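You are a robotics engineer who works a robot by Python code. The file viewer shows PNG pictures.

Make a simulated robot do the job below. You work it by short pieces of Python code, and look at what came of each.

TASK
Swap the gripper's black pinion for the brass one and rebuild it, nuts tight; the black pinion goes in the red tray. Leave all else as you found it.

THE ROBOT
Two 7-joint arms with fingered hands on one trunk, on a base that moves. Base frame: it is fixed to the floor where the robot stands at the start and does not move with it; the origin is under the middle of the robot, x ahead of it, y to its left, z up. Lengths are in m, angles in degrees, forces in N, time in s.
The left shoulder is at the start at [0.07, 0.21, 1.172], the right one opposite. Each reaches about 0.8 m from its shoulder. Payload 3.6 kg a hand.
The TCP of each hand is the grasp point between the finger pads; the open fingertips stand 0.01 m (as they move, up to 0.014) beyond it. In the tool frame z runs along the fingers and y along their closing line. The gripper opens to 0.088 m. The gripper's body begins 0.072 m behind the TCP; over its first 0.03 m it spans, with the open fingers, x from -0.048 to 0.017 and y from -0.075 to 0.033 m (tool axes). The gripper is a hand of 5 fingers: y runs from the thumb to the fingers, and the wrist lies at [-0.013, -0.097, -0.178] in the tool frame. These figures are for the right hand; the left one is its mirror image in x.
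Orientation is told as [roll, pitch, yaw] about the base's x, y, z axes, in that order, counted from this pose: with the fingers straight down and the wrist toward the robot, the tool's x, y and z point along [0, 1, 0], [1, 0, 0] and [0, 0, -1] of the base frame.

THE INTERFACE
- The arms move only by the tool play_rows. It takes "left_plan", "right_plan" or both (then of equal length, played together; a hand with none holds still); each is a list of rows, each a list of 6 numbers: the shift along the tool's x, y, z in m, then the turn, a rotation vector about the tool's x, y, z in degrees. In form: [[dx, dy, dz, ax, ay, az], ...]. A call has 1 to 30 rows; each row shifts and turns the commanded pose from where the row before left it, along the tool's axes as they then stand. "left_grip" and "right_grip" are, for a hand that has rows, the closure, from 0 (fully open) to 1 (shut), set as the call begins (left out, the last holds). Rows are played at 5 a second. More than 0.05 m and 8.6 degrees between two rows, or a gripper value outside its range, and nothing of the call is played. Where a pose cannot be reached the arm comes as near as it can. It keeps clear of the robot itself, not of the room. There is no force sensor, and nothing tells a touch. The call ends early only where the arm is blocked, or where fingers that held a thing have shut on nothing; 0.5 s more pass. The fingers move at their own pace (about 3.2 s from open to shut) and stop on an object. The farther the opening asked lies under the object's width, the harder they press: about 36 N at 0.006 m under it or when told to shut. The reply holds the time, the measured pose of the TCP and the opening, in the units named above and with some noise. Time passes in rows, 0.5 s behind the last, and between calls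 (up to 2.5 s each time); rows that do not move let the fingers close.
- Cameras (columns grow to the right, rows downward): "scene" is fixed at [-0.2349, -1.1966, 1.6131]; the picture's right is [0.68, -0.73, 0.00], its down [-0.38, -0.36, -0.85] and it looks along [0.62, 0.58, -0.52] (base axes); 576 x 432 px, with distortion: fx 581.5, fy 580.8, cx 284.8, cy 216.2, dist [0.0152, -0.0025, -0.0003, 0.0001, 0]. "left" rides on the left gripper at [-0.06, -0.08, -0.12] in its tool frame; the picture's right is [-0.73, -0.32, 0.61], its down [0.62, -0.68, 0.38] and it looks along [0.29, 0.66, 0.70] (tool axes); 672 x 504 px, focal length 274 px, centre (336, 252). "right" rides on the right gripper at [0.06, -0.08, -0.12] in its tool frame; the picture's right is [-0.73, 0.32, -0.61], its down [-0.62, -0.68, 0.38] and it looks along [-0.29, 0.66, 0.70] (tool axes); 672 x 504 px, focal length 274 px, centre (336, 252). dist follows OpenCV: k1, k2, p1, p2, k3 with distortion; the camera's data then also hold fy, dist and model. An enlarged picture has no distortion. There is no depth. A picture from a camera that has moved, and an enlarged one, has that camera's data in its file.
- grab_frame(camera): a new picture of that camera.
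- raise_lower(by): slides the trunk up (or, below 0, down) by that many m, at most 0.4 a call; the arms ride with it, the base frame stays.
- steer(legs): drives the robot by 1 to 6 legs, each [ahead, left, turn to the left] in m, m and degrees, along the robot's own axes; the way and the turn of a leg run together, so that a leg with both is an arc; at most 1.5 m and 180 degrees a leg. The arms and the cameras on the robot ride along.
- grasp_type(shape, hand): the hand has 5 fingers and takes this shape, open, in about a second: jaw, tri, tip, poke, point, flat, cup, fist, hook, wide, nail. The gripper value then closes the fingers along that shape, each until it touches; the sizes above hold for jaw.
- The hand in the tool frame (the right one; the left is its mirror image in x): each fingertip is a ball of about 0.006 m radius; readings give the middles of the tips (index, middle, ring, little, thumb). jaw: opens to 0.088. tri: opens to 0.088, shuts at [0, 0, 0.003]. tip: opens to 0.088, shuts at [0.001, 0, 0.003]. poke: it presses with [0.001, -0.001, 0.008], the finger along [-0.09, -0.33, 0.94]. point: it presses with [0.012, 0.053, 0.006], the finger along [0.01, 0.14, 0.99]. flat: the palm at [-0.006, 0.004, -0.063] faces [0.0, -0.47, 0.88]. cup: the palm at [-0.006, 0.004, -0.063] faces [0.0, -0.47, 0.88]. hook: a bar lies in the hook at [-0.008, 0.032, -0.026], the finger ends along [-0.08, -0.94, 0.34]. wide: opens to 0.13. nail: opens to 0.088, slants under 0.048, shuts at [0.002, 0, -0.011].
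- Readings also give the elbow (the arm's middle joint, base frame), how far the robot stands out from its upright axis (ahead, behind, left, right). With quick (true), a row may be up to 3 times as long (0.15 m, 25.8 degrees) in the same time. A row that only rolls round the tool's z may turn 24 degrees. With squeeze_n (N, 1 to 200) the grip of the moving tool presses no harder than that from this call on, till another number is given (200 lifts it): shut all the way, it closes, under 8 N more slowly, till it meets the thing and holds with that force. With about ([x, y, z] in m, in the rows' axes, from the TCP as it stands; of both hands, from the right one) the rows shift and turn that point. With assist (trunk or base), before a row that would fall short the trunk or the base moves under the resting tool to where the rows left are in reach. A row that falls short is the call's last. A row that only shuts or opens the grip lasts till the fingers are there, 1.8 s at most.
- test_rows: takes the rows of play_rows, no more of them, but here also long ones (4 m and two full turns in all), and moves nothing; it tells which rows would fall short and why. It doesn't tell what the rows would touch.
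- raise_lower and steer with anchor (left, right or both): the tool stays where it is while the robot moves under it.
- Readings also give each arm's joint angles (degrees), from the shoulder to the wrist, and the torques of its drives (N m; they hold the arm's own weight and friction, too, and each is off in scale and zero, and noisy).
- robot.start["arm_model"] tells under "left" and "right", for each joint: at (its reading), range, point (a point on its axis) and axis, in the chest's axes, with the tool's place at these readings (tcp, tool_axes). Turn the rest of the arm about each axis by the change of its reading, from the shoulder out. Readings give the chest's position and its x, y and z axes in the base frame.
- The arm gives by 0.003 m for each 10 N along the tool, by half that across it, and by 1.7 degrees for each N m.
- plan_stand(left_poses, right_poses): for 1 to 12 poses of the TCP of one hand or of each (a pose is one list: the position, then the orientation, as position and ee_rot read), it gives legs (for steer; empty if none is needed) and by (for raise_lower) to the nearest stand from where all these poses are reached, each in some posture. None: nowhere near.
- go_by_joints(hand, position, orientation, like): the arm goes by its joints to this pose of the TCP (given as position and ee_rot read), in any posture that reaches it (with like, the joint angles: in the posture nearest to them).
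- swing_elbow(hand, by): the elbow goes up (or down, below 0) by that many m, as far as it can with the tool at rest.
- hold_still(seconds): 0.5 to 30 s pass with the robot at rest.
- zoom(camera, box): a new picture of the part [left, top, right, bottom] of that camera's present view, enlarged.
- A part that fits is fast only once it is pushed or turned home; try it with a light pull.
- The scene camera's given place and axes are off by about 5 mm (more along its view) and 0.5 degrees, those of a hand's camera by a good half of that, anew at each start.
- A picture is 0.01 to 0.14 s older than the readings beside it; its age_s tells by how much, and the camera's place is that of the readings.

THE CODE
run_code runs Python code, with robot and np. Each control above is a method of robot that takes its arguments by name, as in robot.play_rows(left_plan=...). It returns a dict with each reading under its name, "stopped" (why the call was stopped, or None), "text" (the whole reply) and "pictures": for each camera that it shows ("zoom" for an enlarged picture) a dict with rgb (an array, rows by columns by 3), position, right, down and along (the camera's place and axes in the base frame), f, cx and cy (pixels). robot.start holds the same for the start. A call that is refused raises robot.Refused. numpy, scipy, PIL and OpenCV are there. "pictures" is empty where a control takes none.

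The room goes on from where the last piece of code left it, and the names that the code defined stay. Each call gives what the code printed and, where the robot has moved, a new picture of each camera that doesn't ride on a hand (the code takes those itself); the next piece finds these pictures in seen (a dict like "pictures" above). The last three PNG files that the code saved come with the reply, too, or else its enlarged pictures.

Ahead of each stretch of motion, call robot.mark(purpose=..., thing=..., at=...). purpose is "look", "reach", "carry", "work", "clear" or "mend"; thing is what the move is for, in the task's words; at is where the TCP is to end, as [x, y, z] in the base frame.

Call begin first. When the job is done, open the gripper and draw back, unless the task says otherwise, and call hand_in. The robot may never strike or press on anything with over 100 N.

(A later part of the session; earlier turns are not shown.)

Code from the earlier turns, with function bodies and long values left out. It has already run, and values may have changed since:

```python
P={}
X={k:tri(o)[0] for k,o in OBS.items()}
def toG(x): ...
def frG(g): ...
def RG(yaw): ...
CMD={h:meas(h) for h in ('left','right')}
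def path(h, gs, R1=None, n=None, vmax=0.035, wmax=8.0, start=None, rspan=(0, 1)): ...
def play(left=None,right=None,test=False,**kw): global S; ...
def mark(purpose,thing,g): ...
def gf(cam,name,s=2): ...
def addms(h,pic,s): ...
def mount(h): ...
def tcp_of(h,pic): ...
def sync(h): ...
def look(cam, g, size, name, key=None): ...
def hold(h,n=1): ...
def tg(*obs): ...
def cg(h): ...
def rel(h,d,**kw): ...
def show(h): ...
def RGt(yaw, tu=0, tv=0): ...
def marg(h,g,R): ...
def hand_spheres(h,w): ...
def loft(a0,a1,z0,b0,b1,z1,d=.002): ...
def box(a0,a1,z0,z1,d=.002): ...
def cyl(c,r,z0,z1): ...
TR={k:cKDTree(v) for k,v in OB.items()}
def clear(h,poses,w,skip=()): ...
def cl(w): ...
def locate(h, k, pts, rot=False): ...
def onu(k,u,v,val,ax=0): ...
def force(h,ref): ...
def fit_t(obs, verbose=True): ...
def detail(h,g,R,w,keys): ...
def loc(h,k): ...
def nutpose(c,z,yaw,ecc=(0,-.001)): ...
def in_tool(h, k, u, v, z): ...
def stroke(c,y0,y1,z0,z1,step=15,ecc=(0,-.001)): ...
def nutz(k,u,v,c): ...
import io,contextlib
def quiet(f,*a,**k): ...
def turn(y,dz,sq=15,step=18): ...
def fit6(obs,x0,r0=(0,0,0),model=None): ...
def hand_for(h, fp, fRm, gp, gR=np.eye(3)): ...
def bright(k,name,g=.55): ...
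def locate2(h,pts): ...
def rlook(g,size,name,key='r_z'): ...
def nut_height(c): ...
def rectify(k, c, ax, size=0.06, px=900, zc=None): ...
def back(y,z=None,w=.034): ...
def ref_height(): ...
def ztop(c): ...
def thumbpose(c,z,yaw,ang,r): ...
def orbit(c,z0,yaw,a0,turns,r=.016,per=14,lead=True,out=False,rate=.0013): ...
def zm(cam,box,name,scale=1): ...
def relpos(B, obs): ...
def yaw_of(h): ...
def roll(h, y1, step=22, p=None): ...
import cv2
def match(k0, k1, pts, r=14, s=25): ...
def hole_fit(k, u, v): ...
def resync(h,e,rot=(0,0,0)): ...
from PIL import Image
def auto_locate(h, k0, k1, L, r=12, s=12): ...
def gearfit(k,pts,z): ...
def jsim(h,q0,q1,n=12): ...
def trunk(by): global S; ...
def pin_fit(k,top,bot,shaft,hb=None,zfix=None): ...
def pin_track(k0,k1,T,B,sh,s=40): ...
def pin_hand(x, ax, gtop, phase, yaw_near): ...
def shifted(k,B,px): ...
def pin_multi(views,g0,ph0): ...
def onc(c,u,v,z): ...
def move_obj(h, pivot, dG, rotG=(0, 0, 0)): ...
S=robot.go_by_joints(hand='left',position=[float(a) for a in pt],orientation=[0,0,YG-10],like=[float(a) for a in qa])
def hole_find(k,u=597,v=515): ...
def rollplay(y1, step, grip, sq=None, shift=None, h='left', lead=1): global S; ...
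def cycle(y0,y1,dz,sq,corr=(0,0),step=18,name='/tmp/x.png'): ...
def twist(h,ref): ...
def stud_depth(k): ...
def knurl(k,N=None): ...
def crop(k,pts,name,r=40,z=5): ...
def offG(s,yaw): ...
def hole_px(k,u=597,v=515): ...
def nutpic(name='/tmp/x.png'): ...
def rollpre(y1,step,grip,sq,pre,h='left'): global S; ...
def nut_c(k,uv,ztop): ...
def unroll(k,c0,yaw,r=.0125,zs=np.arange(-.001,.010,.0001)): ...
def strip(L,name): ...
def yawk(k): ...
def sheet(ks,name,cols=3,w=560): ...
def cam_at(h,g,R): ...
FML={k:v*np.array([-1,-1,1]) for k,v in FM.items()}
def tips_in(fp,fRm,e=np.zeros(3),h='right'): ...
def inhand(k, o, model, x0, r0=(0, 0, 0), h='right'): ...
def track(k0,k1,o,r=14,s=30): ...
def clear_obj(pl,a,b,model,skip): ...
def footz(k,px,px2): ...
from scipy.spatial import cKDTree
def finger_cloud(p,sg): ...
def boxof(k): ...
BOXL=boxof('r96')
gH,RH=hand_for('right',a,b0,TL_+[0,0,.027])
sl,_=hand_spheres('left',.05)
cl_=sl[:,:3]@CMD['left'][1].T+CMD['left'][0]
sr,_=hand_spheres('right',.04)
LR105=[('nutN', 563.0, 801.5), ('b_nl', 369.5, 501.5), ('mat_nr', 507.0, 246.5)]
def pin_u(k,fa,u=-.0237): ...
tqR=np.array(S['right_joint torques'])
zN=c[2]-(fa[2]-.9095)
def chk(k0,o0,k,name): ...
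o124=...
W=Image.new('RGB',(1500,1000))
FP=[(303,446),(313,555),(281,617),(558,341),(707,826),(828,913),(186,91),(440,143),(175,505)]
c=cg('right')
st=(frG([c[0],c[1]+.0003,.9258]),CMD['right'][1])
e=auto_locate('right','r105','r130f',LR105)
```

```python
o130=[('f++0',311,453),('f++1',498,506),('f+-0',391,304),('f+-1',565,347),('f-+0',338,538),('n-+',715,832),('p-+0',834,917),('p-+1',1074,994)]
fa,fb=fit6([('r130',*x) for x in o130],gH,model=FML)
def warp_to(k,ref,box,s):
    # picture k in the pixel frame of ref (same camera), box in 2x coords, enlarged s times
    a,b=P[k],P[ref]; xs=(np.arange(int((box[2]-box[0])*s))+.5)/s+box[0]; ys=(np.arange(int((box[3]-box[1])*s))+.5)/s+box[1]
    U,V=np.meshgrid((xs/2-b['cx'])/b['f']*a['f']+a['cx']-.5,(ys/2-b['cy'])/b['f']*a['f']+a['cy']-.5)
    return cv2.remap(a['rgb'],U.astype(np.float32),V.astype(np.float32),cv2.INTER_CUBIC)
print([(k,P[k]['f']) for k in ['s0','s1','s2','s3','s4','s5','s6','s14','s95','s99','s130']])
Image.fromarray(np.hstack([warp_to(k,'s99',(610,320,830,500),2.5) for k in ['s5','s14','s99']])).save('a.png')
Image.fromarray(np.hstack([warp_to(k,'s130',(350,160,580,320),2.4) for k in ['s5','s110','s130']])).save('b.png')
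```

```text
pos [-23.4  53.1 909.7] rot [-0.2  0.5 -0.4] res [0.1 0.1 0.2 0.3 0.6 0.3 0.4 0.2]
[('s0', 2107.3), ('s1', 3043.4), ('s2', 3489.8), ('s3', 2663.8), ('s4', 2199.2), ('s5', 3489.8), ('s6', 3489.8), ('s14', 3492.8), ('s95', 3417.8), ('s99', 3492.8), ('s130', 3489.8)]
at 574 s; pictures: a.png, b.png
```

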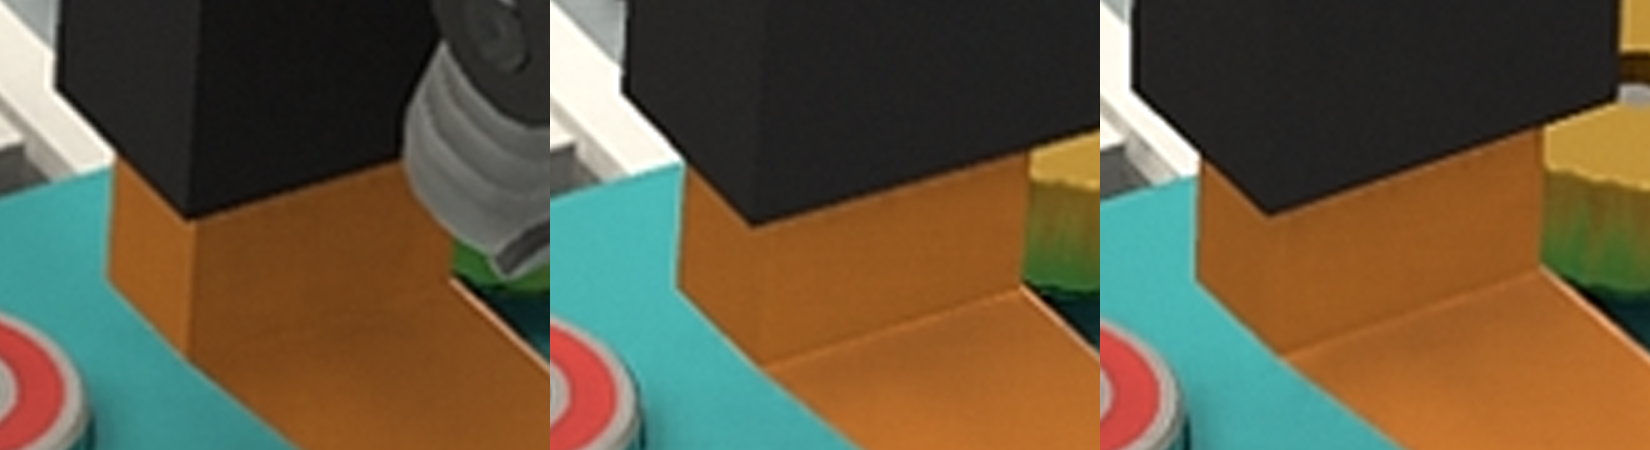

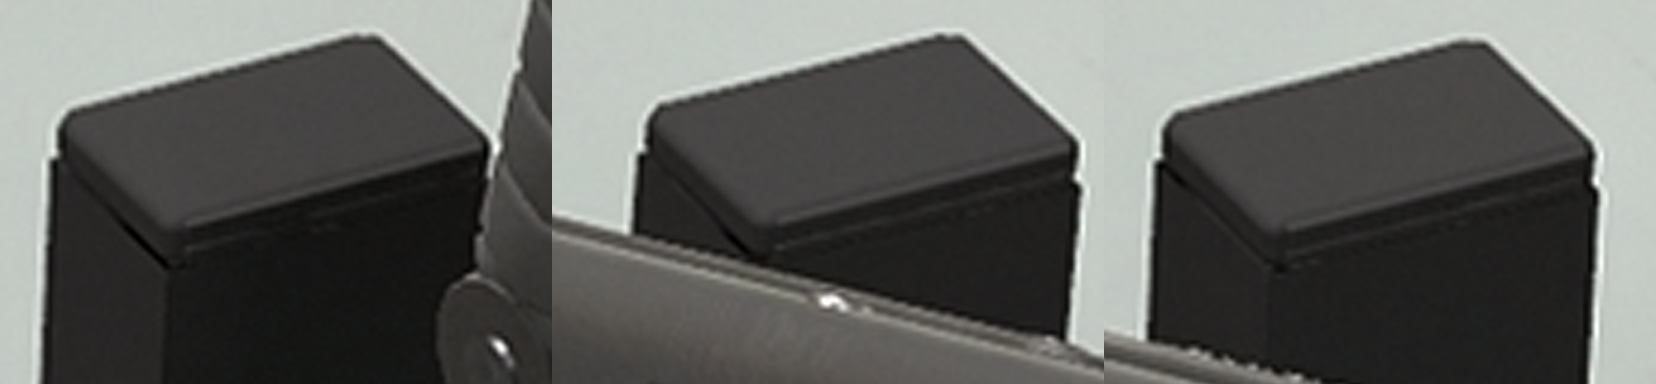

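```python
resync('right',e); TR['fL']=cKDTree(finger_cloud(np.array([-.0238,.0531,.9095]),-1))
c=cg('right'); gP=np.array([.0002,-.0423,.987]); RP=RG(90)
pl=path('right',[c+[-.04,0,.04],[-.085,.035,1.025],[-.03,-.035,1.055],gP+[0,0,.05],gP+[0,0,.02]],RP,rspan=(.2,.85),vmax=.024)
clear('right',pl,.036); print(len(pl),np.round([toG(p)*1000 for p,R in pl]))
print([round(float((np.linalg.norm((sr[:,:3]@R.T+p)[:,None]-cl_,axis=2)-sr[:,3:]-sl[:,3]).min())*1000) for p,R in pl])
r=play(right=pl+[(frG(gP),RP)],test=True); assert 'every row is in reach' in r['text']
```

```text
4:nutN/thumb0 14:nutN/thumb0 28:nutN/thumb0 46:nutN/thumb0 53:fL/middle0 53:fL/middle0 51:fL/middle0 49:fL/middle0 46:fR/thumb0 41:fR/thumb0 28:fR/thumb0 14:fR/thumb0 9:fR/thumb0
13 [[ -33.   54.  932.]
 [ -45.   53.  945.]
 [ -59.   51.  963.]
 [ -71.   48.  983.]
 [ -78.   41. 1003.]
 [ -76.   28. 1022.]
 [ -66.   12. 1034.]
 [ -53.   -6. 1042.]
 [ -38.  -22. 1048.]
 [ -21.  -36. 1048.]
 [  -4.  -41. 1034.]
 [  -0.  -42. 1016.]
 [   0.  -42. 1007.]]
[44, 39, 39, 45, 58, 75, 94, 114, 135, 152, 156, 154, 152]
14 every row is in reach
right fingertips at the last pose, as now bent (base frame): [[0.532, -0.631, 0.983], [0.545, -0.636, 0.984], [0.548, -0.667, 1.034], [0.557, -0.67, 1.04], [0.522, -0.676, 0.984]]
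at 574 s; pictures: scene
```

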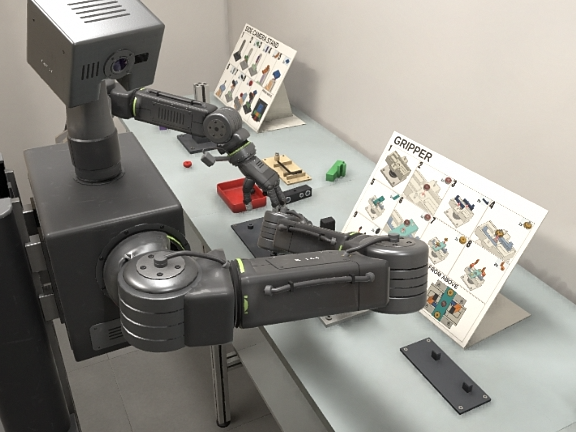

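```python
mark('reach','right finger pad',gP)
play(right=pl)
look('scene',np.array([0,0,.945]),.16,'a.png','s140'); look('left',np.array([0,-.043,.972]),.07,'b.png','l140'); P['r140']=gf('right','c.png',2)
```

```text
right cmd [   0.2  -42.3 1007. ] [-0.  0. 90.] err tcp [-1.3  1.4 -0.1] cam [-0.5  1.9  1.4] rot [-0.1 -0.   0. ] w 0.0326 
   q [94, 28, -93, 94, 110, -56, -29] tq [14.17, 0.2, 5.68, -0.47, 0.23, 0.38, -0.05] t 577.0 None [160.0, -50.0]
at 577 s; pictures: scene, a.png, b.png, c.png
```

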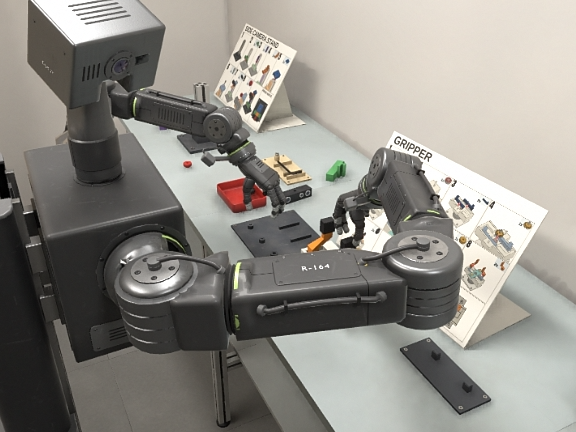

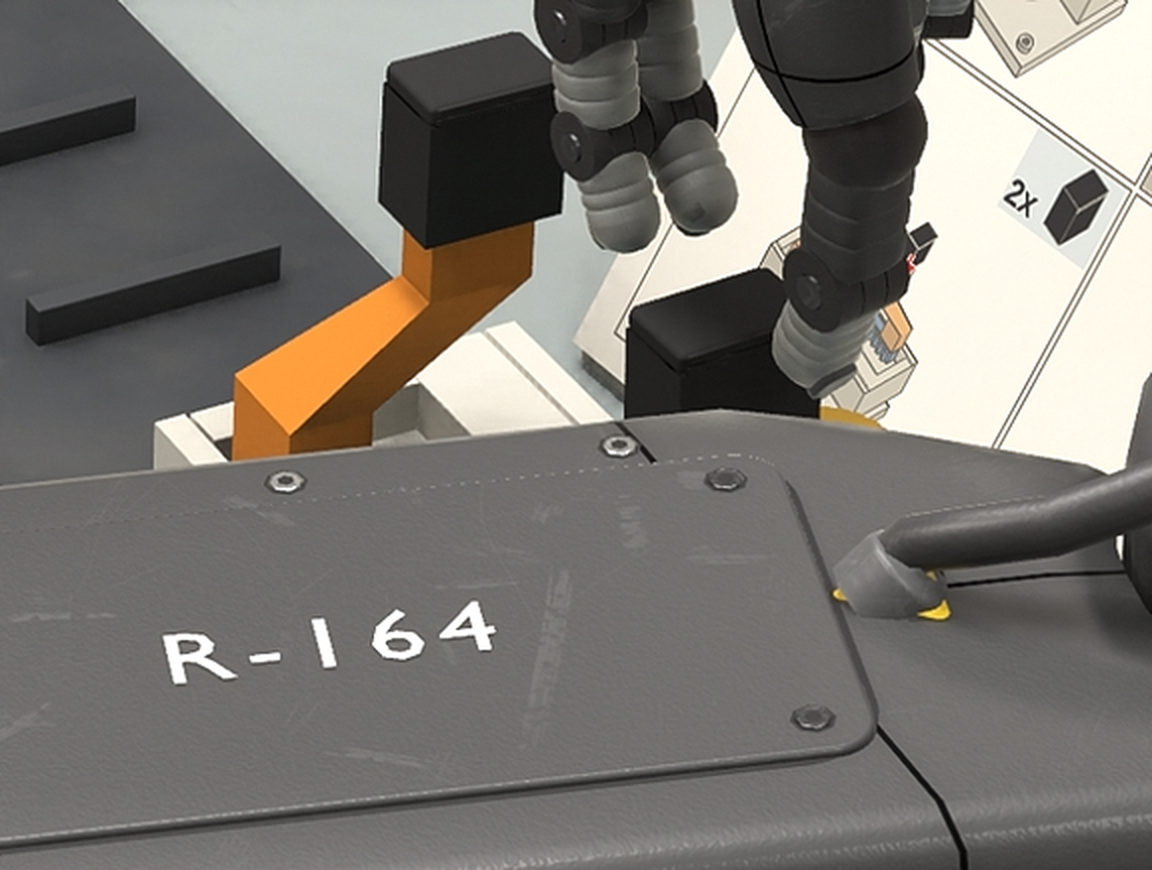

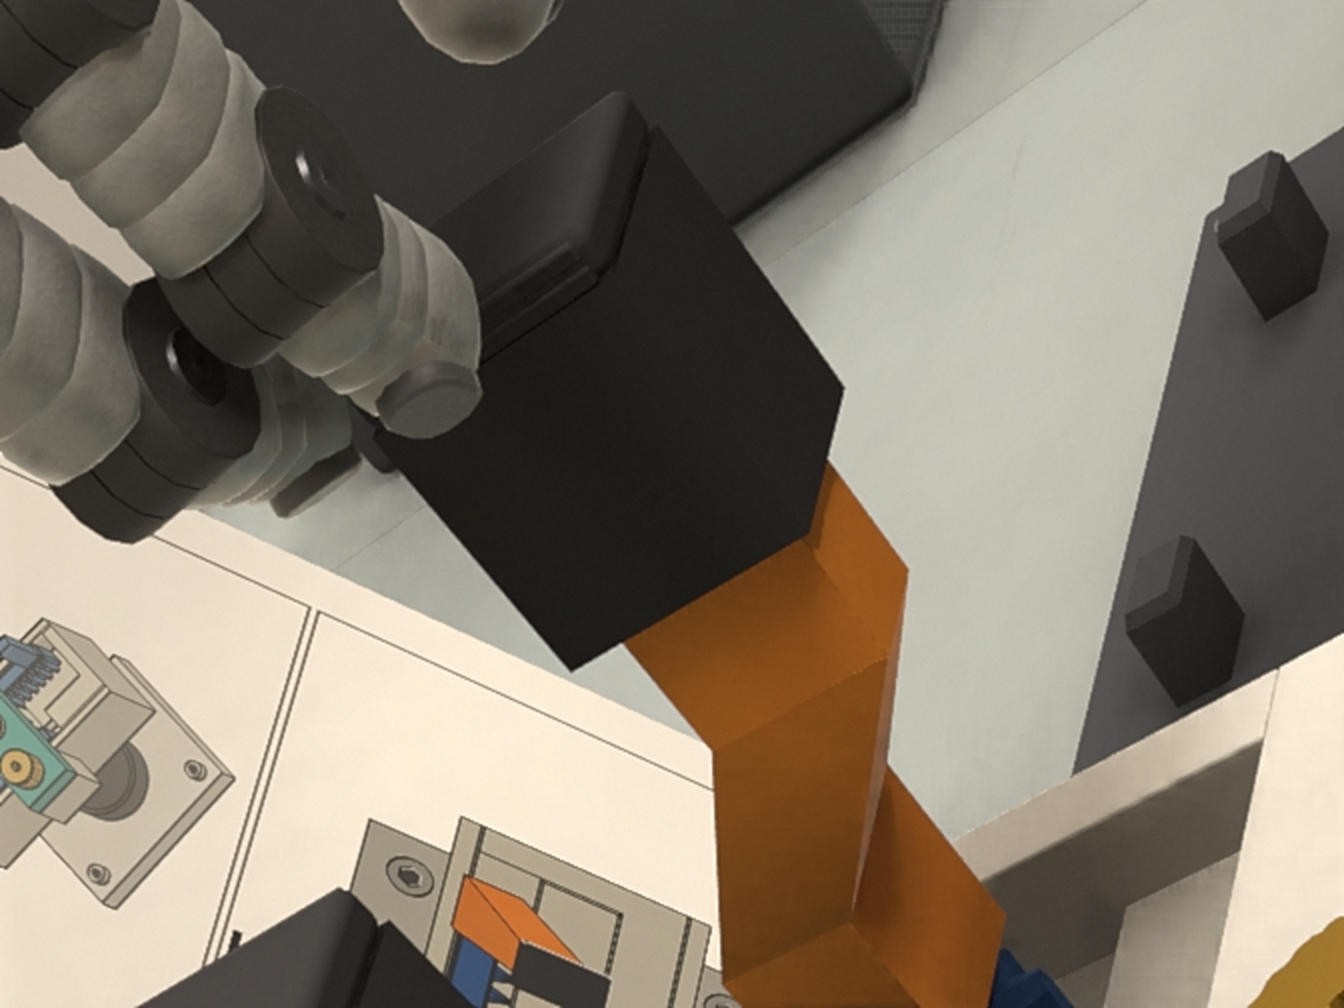

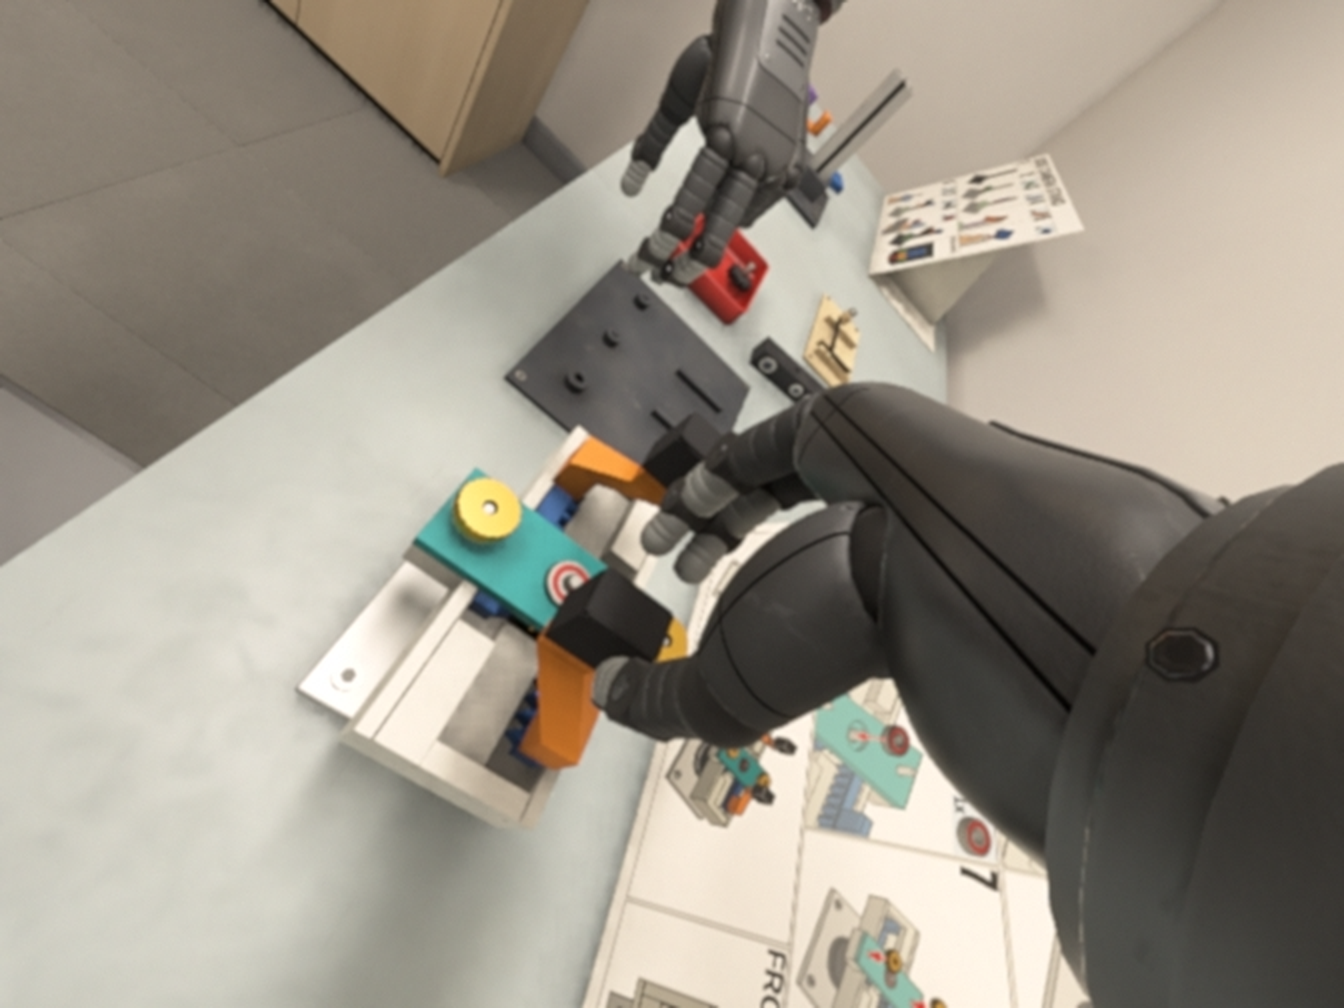

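```python
LR140=[('nutN',490,508),('b_nr',348,675),('h_nl',580,426),('mat_nr',519.5,376),('nutF',668,641)]
e=locate('right','r140',[(X[n],u,v) for n,u,v in LR140])
look('right',np.array([0.005,-.046,.96]),.08,'a.png','r141')
Image.fromarray((255*(P['r141']['rgb']/255.)**.55).astype(np.uint8)).resize((1344,1008),Image.BICUBIC).save('a.png')
Image.fromarray((255*(P['l140']['rgb']/255.)**.55).astype(np.uint8)).resize((1344,1008),Image.BICUBIC).save('b.png')
```

```text
seen err [-0.1  1.4  0.2] res [0.35 0.45 0.61 0.82 0.4 ]
at 577 s; pictures: a.png, b.png
```

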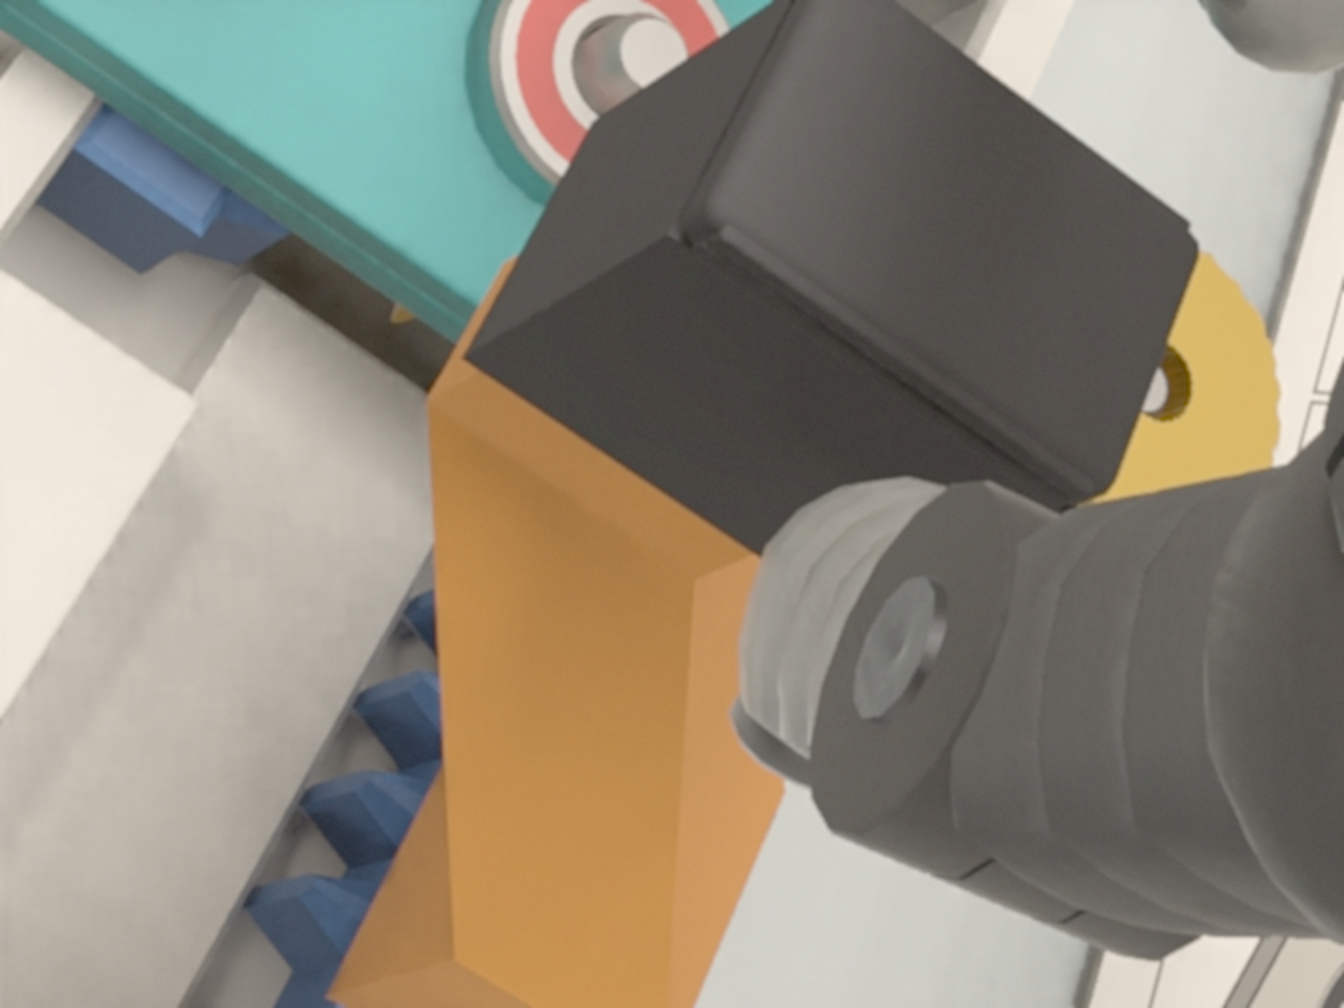

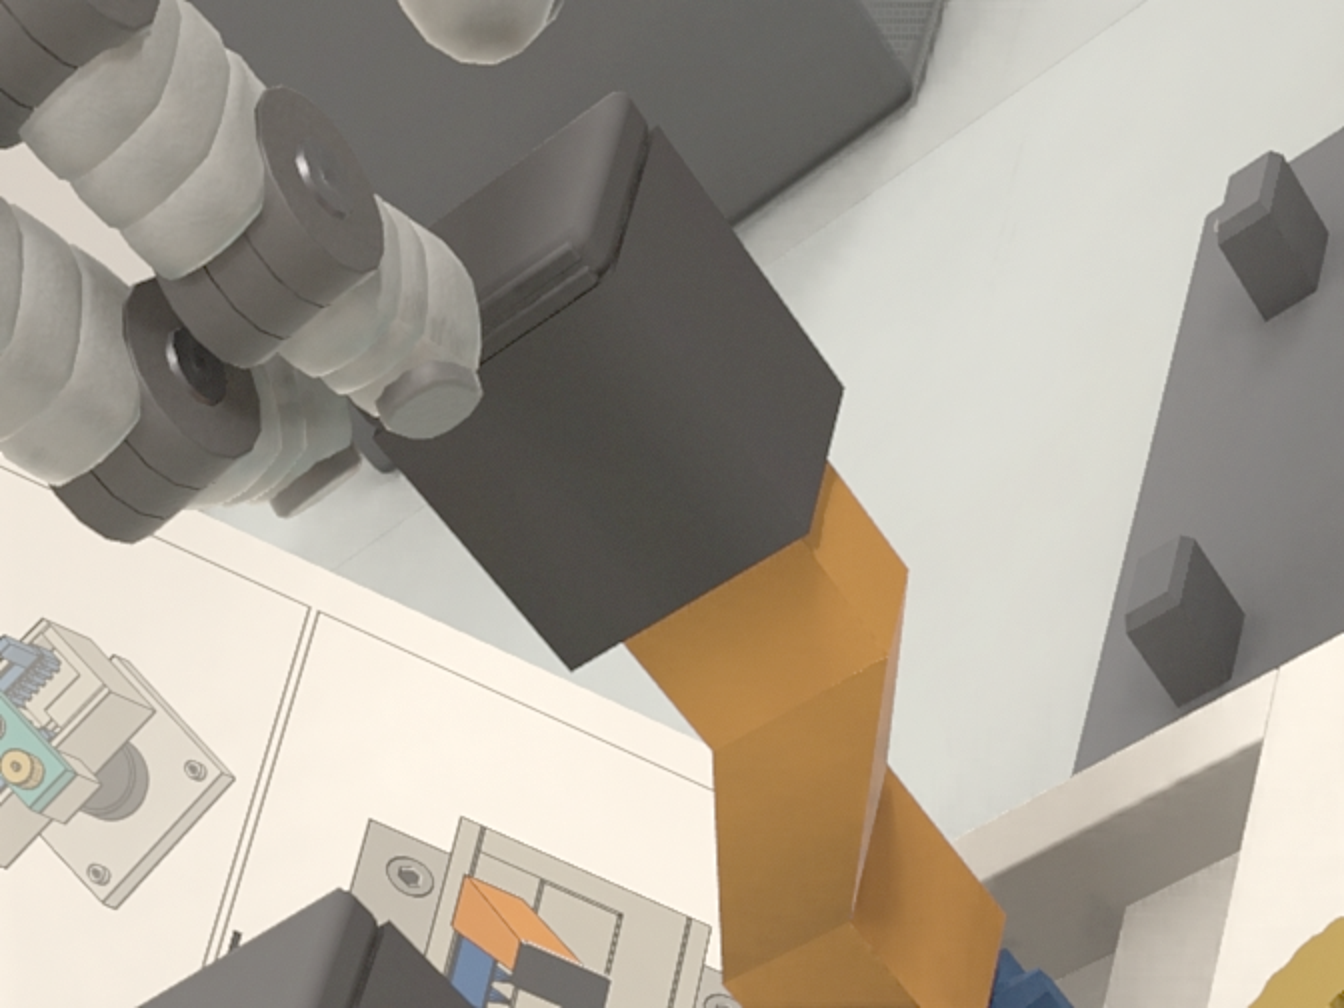

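```python
print(e, cg('right'), cg('left'))
```

```text
[-0.0001  0.0014  0.0002] [ 0.0002 -0.0423  1.007 ] [-0.08   0.185  0.965]
at 577 s; pictures: none, as the robot has not moved
```

```python
look('left',np.array([0,-.043,.972]),.07,'a.png','l141')
look('right',np.array([0,-.043,.985]),.12,'b.png','r141')
look('left',np.array([0,0,.96]),.2,'c.png','l141b')
show('right')
```

```text
right cmd [   0.2  -42.3 1007. ] [-0.  0. 90.] err tcp [-1.3  1.4 -0.1] cam [-0.5  1.9  1.4] rot [-0.1 -0.   0. ] w 0.0326 
   q [94, 28, -93, 94, 110, -56, -29] tq [14.17, 0.2, 5.68, -0.47, 0.23, 0.38, -0.05] t 577.0 None [160.0, -50.0]
at 577 s; pictures: a.png, b.png, c.png
```

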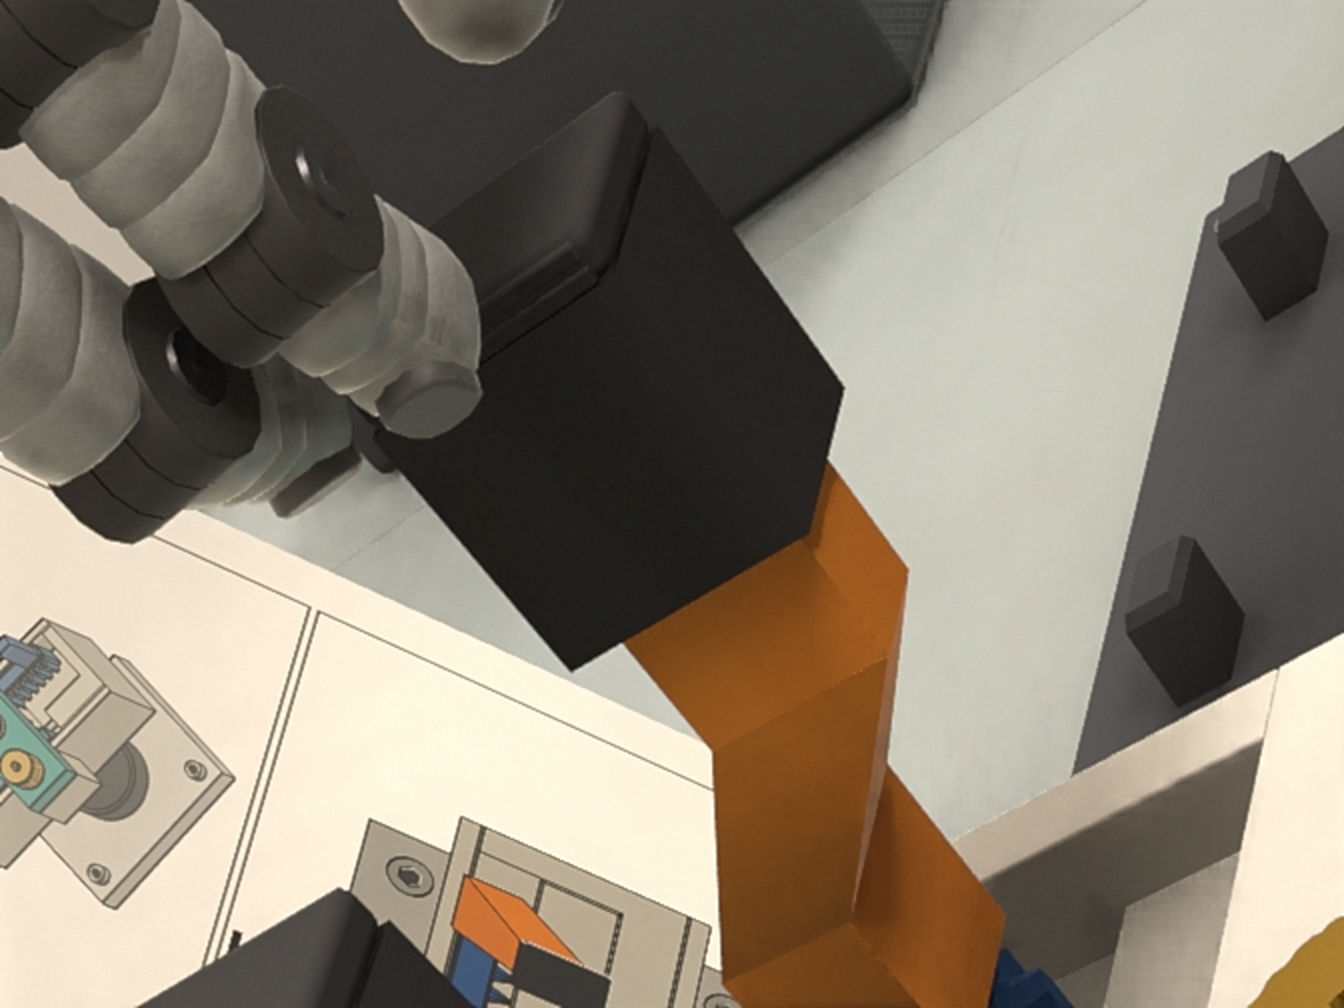

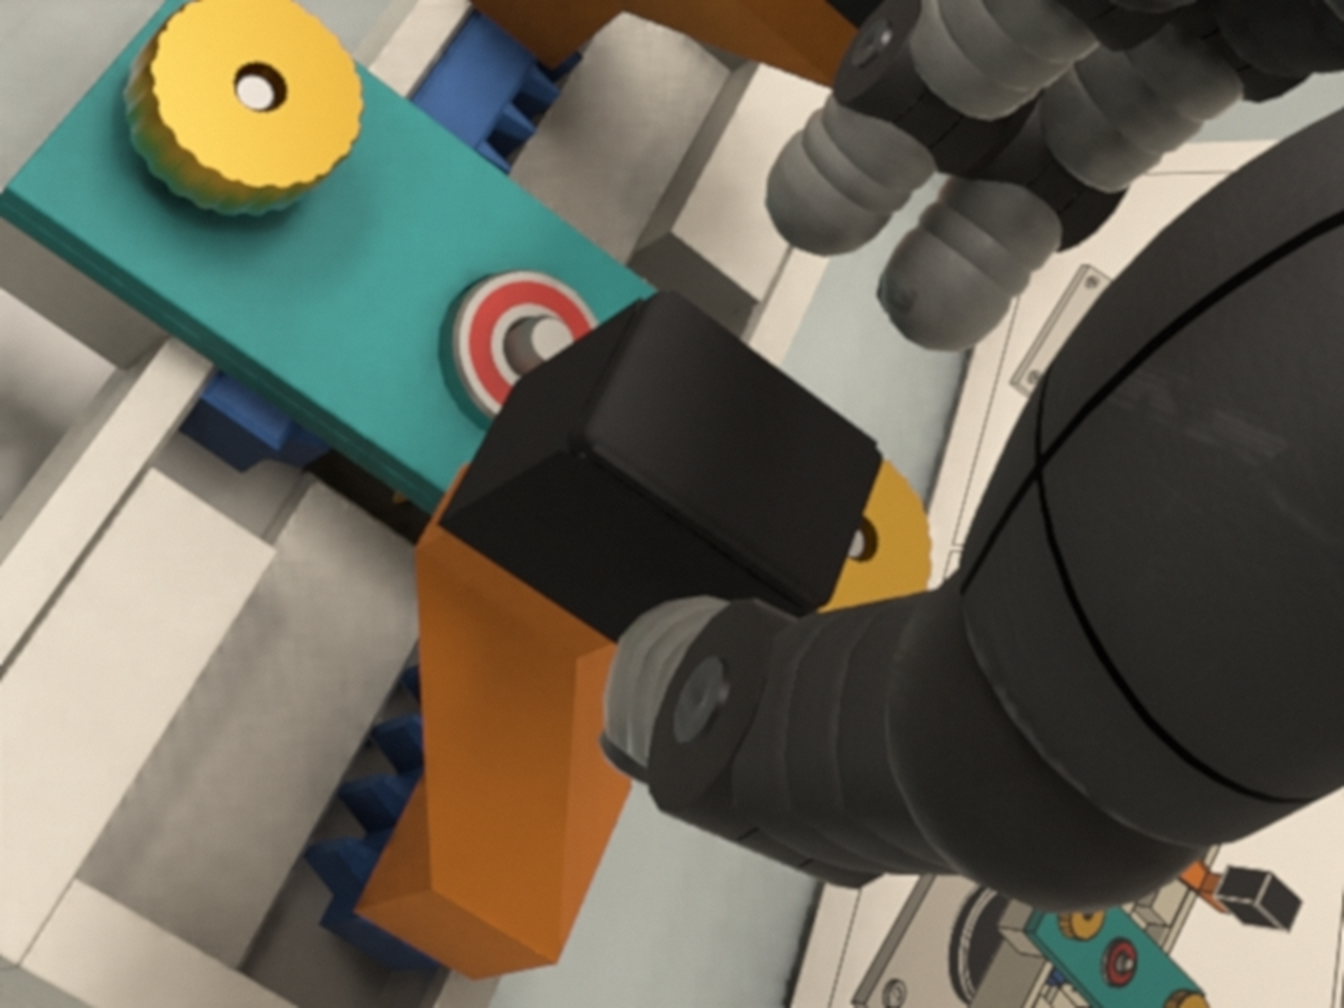

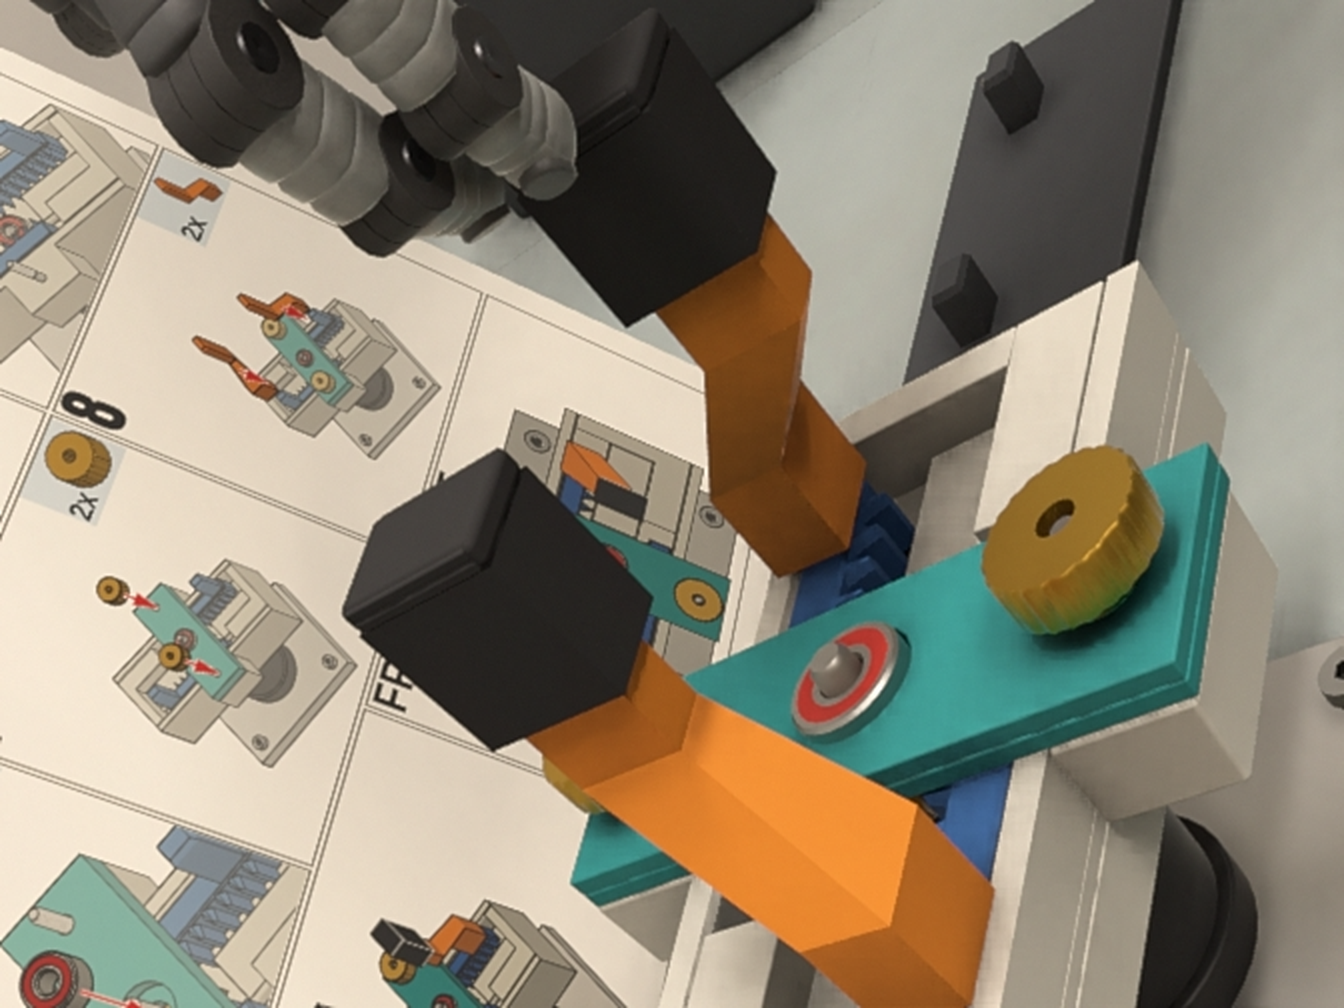

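```python
resync('right',e)
gP=np.array([.0002,-.0423,.987])
mark('reach','right finger pad',gP)
play(right=path('right',[gP],RP,n=4),right_grip=cl(.024))
look('left',np.array([0,-.043,.972]),.07,'a.png','l142')
look('right',np.array([0,-.043,.985]),.09,'b.png','r142')
tq0=np.array(S['right_joint torques'])
print({k:v for k,v in S.items() if 'tip' in k and 'right' in k})
```

```text
right cmd [  0.2 -42.3 987. ] [ 0.  0. 90.] err tcp [-1.  -1.1  0.4] cam [-0.1 -0.6  0.3] rot [-0.2 -0.   0. ] w 0.0239 
   q [92, 28, -94, 94, 109, -54, -30] tq [14.17, 0.57, 5.81, -0.63, 0.2, 0.41, -0.05] t 578.2 None [160.0, -50.0]
{'right_fingertips': [[0.0068, 0.0173, 0.0029], [-0.0069, 0.0178, 0.0031], [-0.0209, -0.0061, -0.0458], [-0.0307, -0.0077, -0.0519], [-0.0001, -0.0178, 0.0022]]}
at 578 s; pictures: scene, a.png, b.png
```

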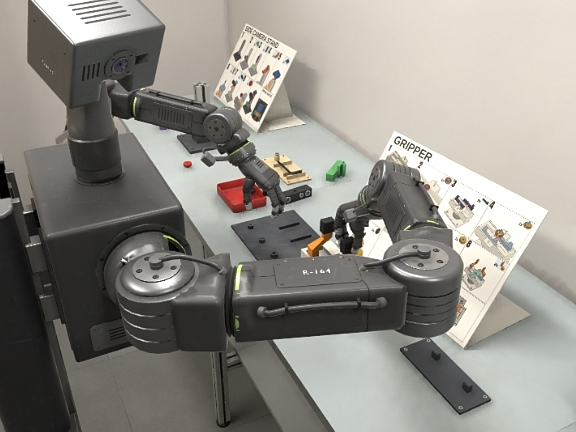

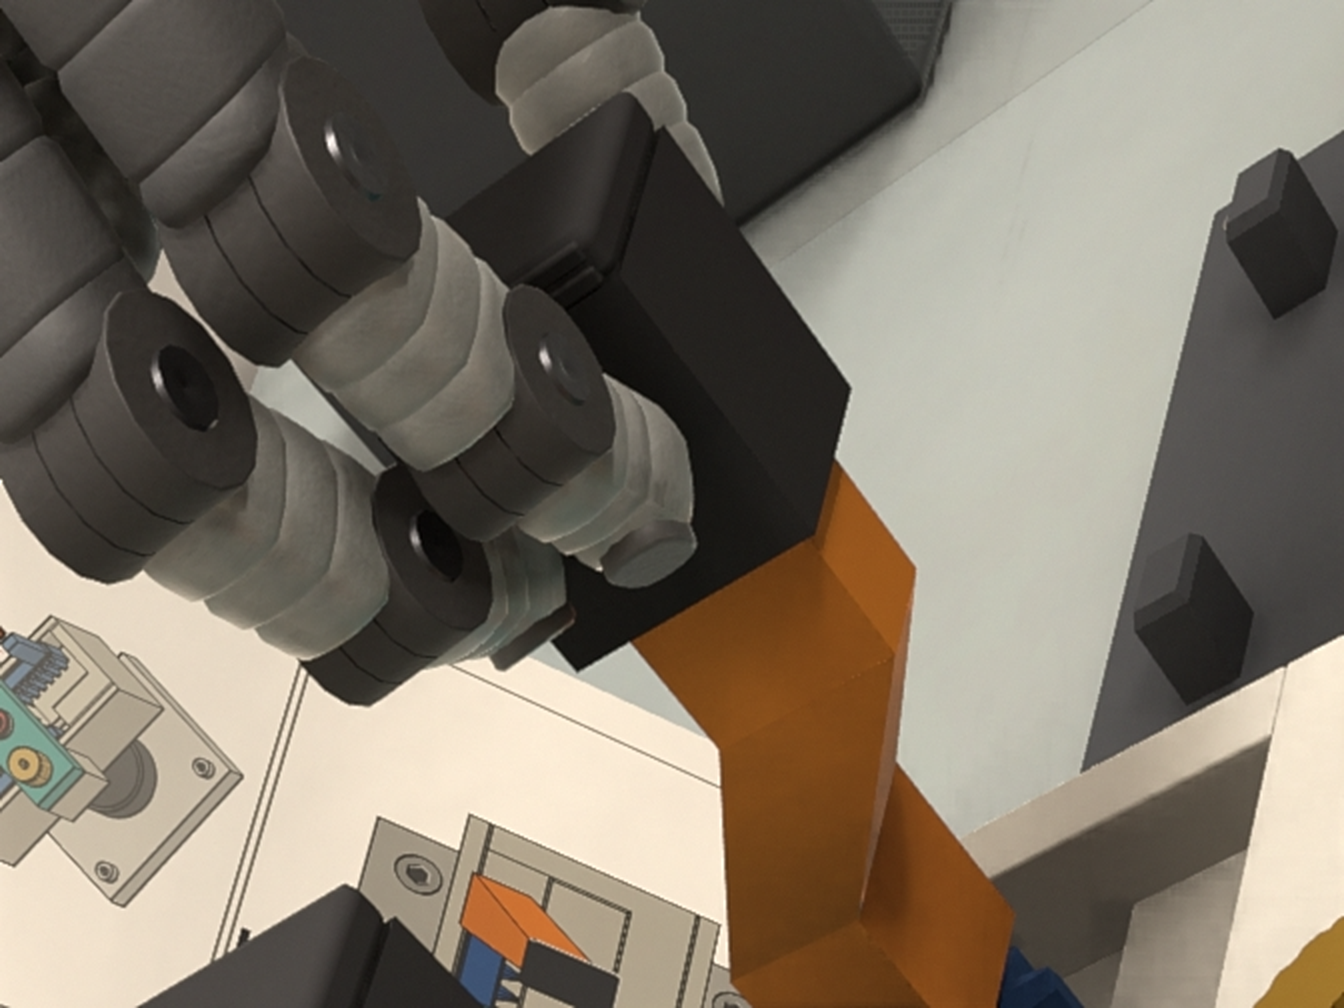

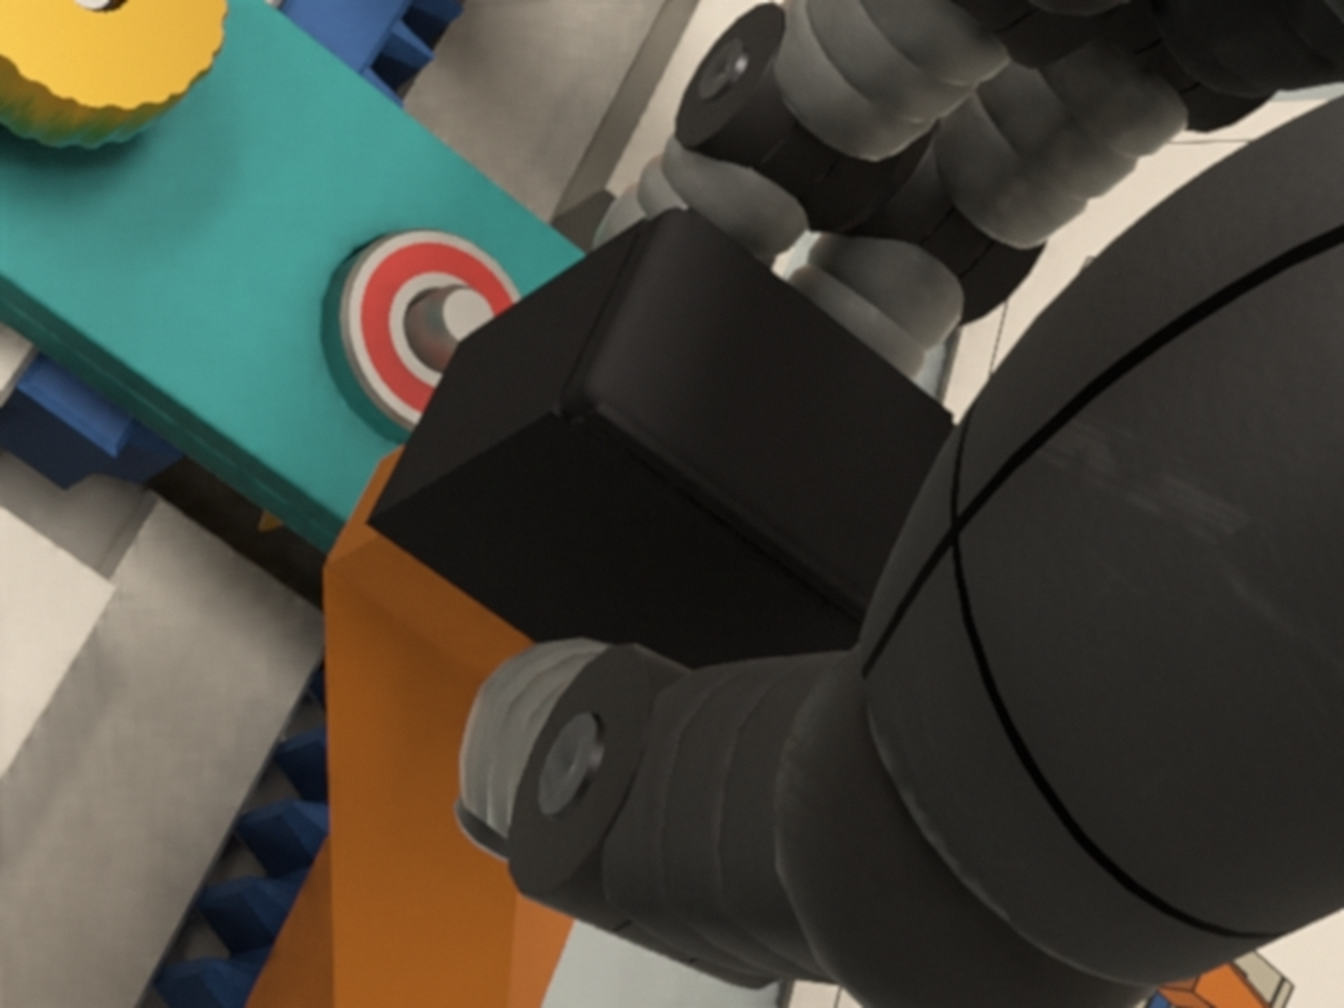

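```python
play(right=hold('right',3),right_grip=1,squeeze_n=1)
bl=boxof('l142'); br=boxof('r142')
P['l143']=zm('left',bl,'a.png',2); P['r143']=zm('right',br,'b.png',2)
force('right',tq0); print(S['right_fingertips']); print(S['text'])
```

```text
right cmd [  0.2 -42.3 987. ] [ 0.  0. 90.] err tcp [-0.9 -1.1  0.2] cam [-0.  -0.6  0.2] rot [-0.2 -0.   0. ] w 0.0166 
   q [92, 28, -94, 94, 109, -54, -30] tq [14.49, 0.17, 5.87, -0.36, 0.27, 0.35, -0.03] t 579.3 None [160.0, -50.0]
hand pushes with [-0.6 -0.2  0.4] N
[[0.0067, 0.0127, 0.0028], [-0.0067, 0.0128, 0.0024], [-0.0213, -0.0064, -0.0479], [-0.0304, -0.0067, -0.0531], [-0.0001, -0.0149, 0.0022]]
clock: 579.3
left_position: [0.534, -0.414, 0.9634]
left_ee_rot: [-0.2, -0.1, -72.5]
left_width: 0.0481
left_shape: tri
left_fingertips: [[-0.0073, 0.0308, 0.0033], [0.0078, 0.0309, 0.0032], [0.021, -0.0065, -0.0467], [0.0311, -0.0069, -0.0522], [-0.0003, -0.0313, 0.0031]]
left_joint angles: [113.2, 84.6, -120.8, 128.4, 94.0, -46.0, -11.7]
left_joint torques: [8.03, -3.23, 8.11, -0.53, -0.11, 0.57, 0.27]
left_elbow: [0.3641, -0.0675, 1.1817]
right_position: [0.5287, -0.656, 0.9872]
right_ee_rot: [0.0, 0.2, 69.5]
right_width: 0.0166
right_shape: tri
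right_fingertips: [[0.0067, 0.0127, 0.0028], [-0.0067, 0.0128, 0.0024], [-0.0213, -0.0064, -0.0479], [-0.0304, -0.0067, -0.0531], [-0.0001, -0.0149, 0.0022]]
right_joint angles: [91.8, 28.0, -93.6, 94.3, 108.7, -53.9, -30.1]
right_joint torques: [14.49, 0.17, 5.87, -0.36, 0.27, 0.35, -0.03]
right_elbow: [0.2802, -0.936, 1.1799]
right joints allow a turn about the tool's z of: [160.0, -50.0]
trunk travel left (down, up): [-0.709, 0.231]
robot x, y, heading: [0.0629, -0.5093, -20.6]
stands out: [0.552, 0.267, 0.582, 0.391]
chest position: [0.0669, -0.5051, 1.1734]
chest axes: [[0.9358, -0.3524, -0.0026], [0.3524, 0.9358, -0.001], [0.0028, 0.0, 1.0]]
at 579 s; pictures: scene, a.png, b.png
```

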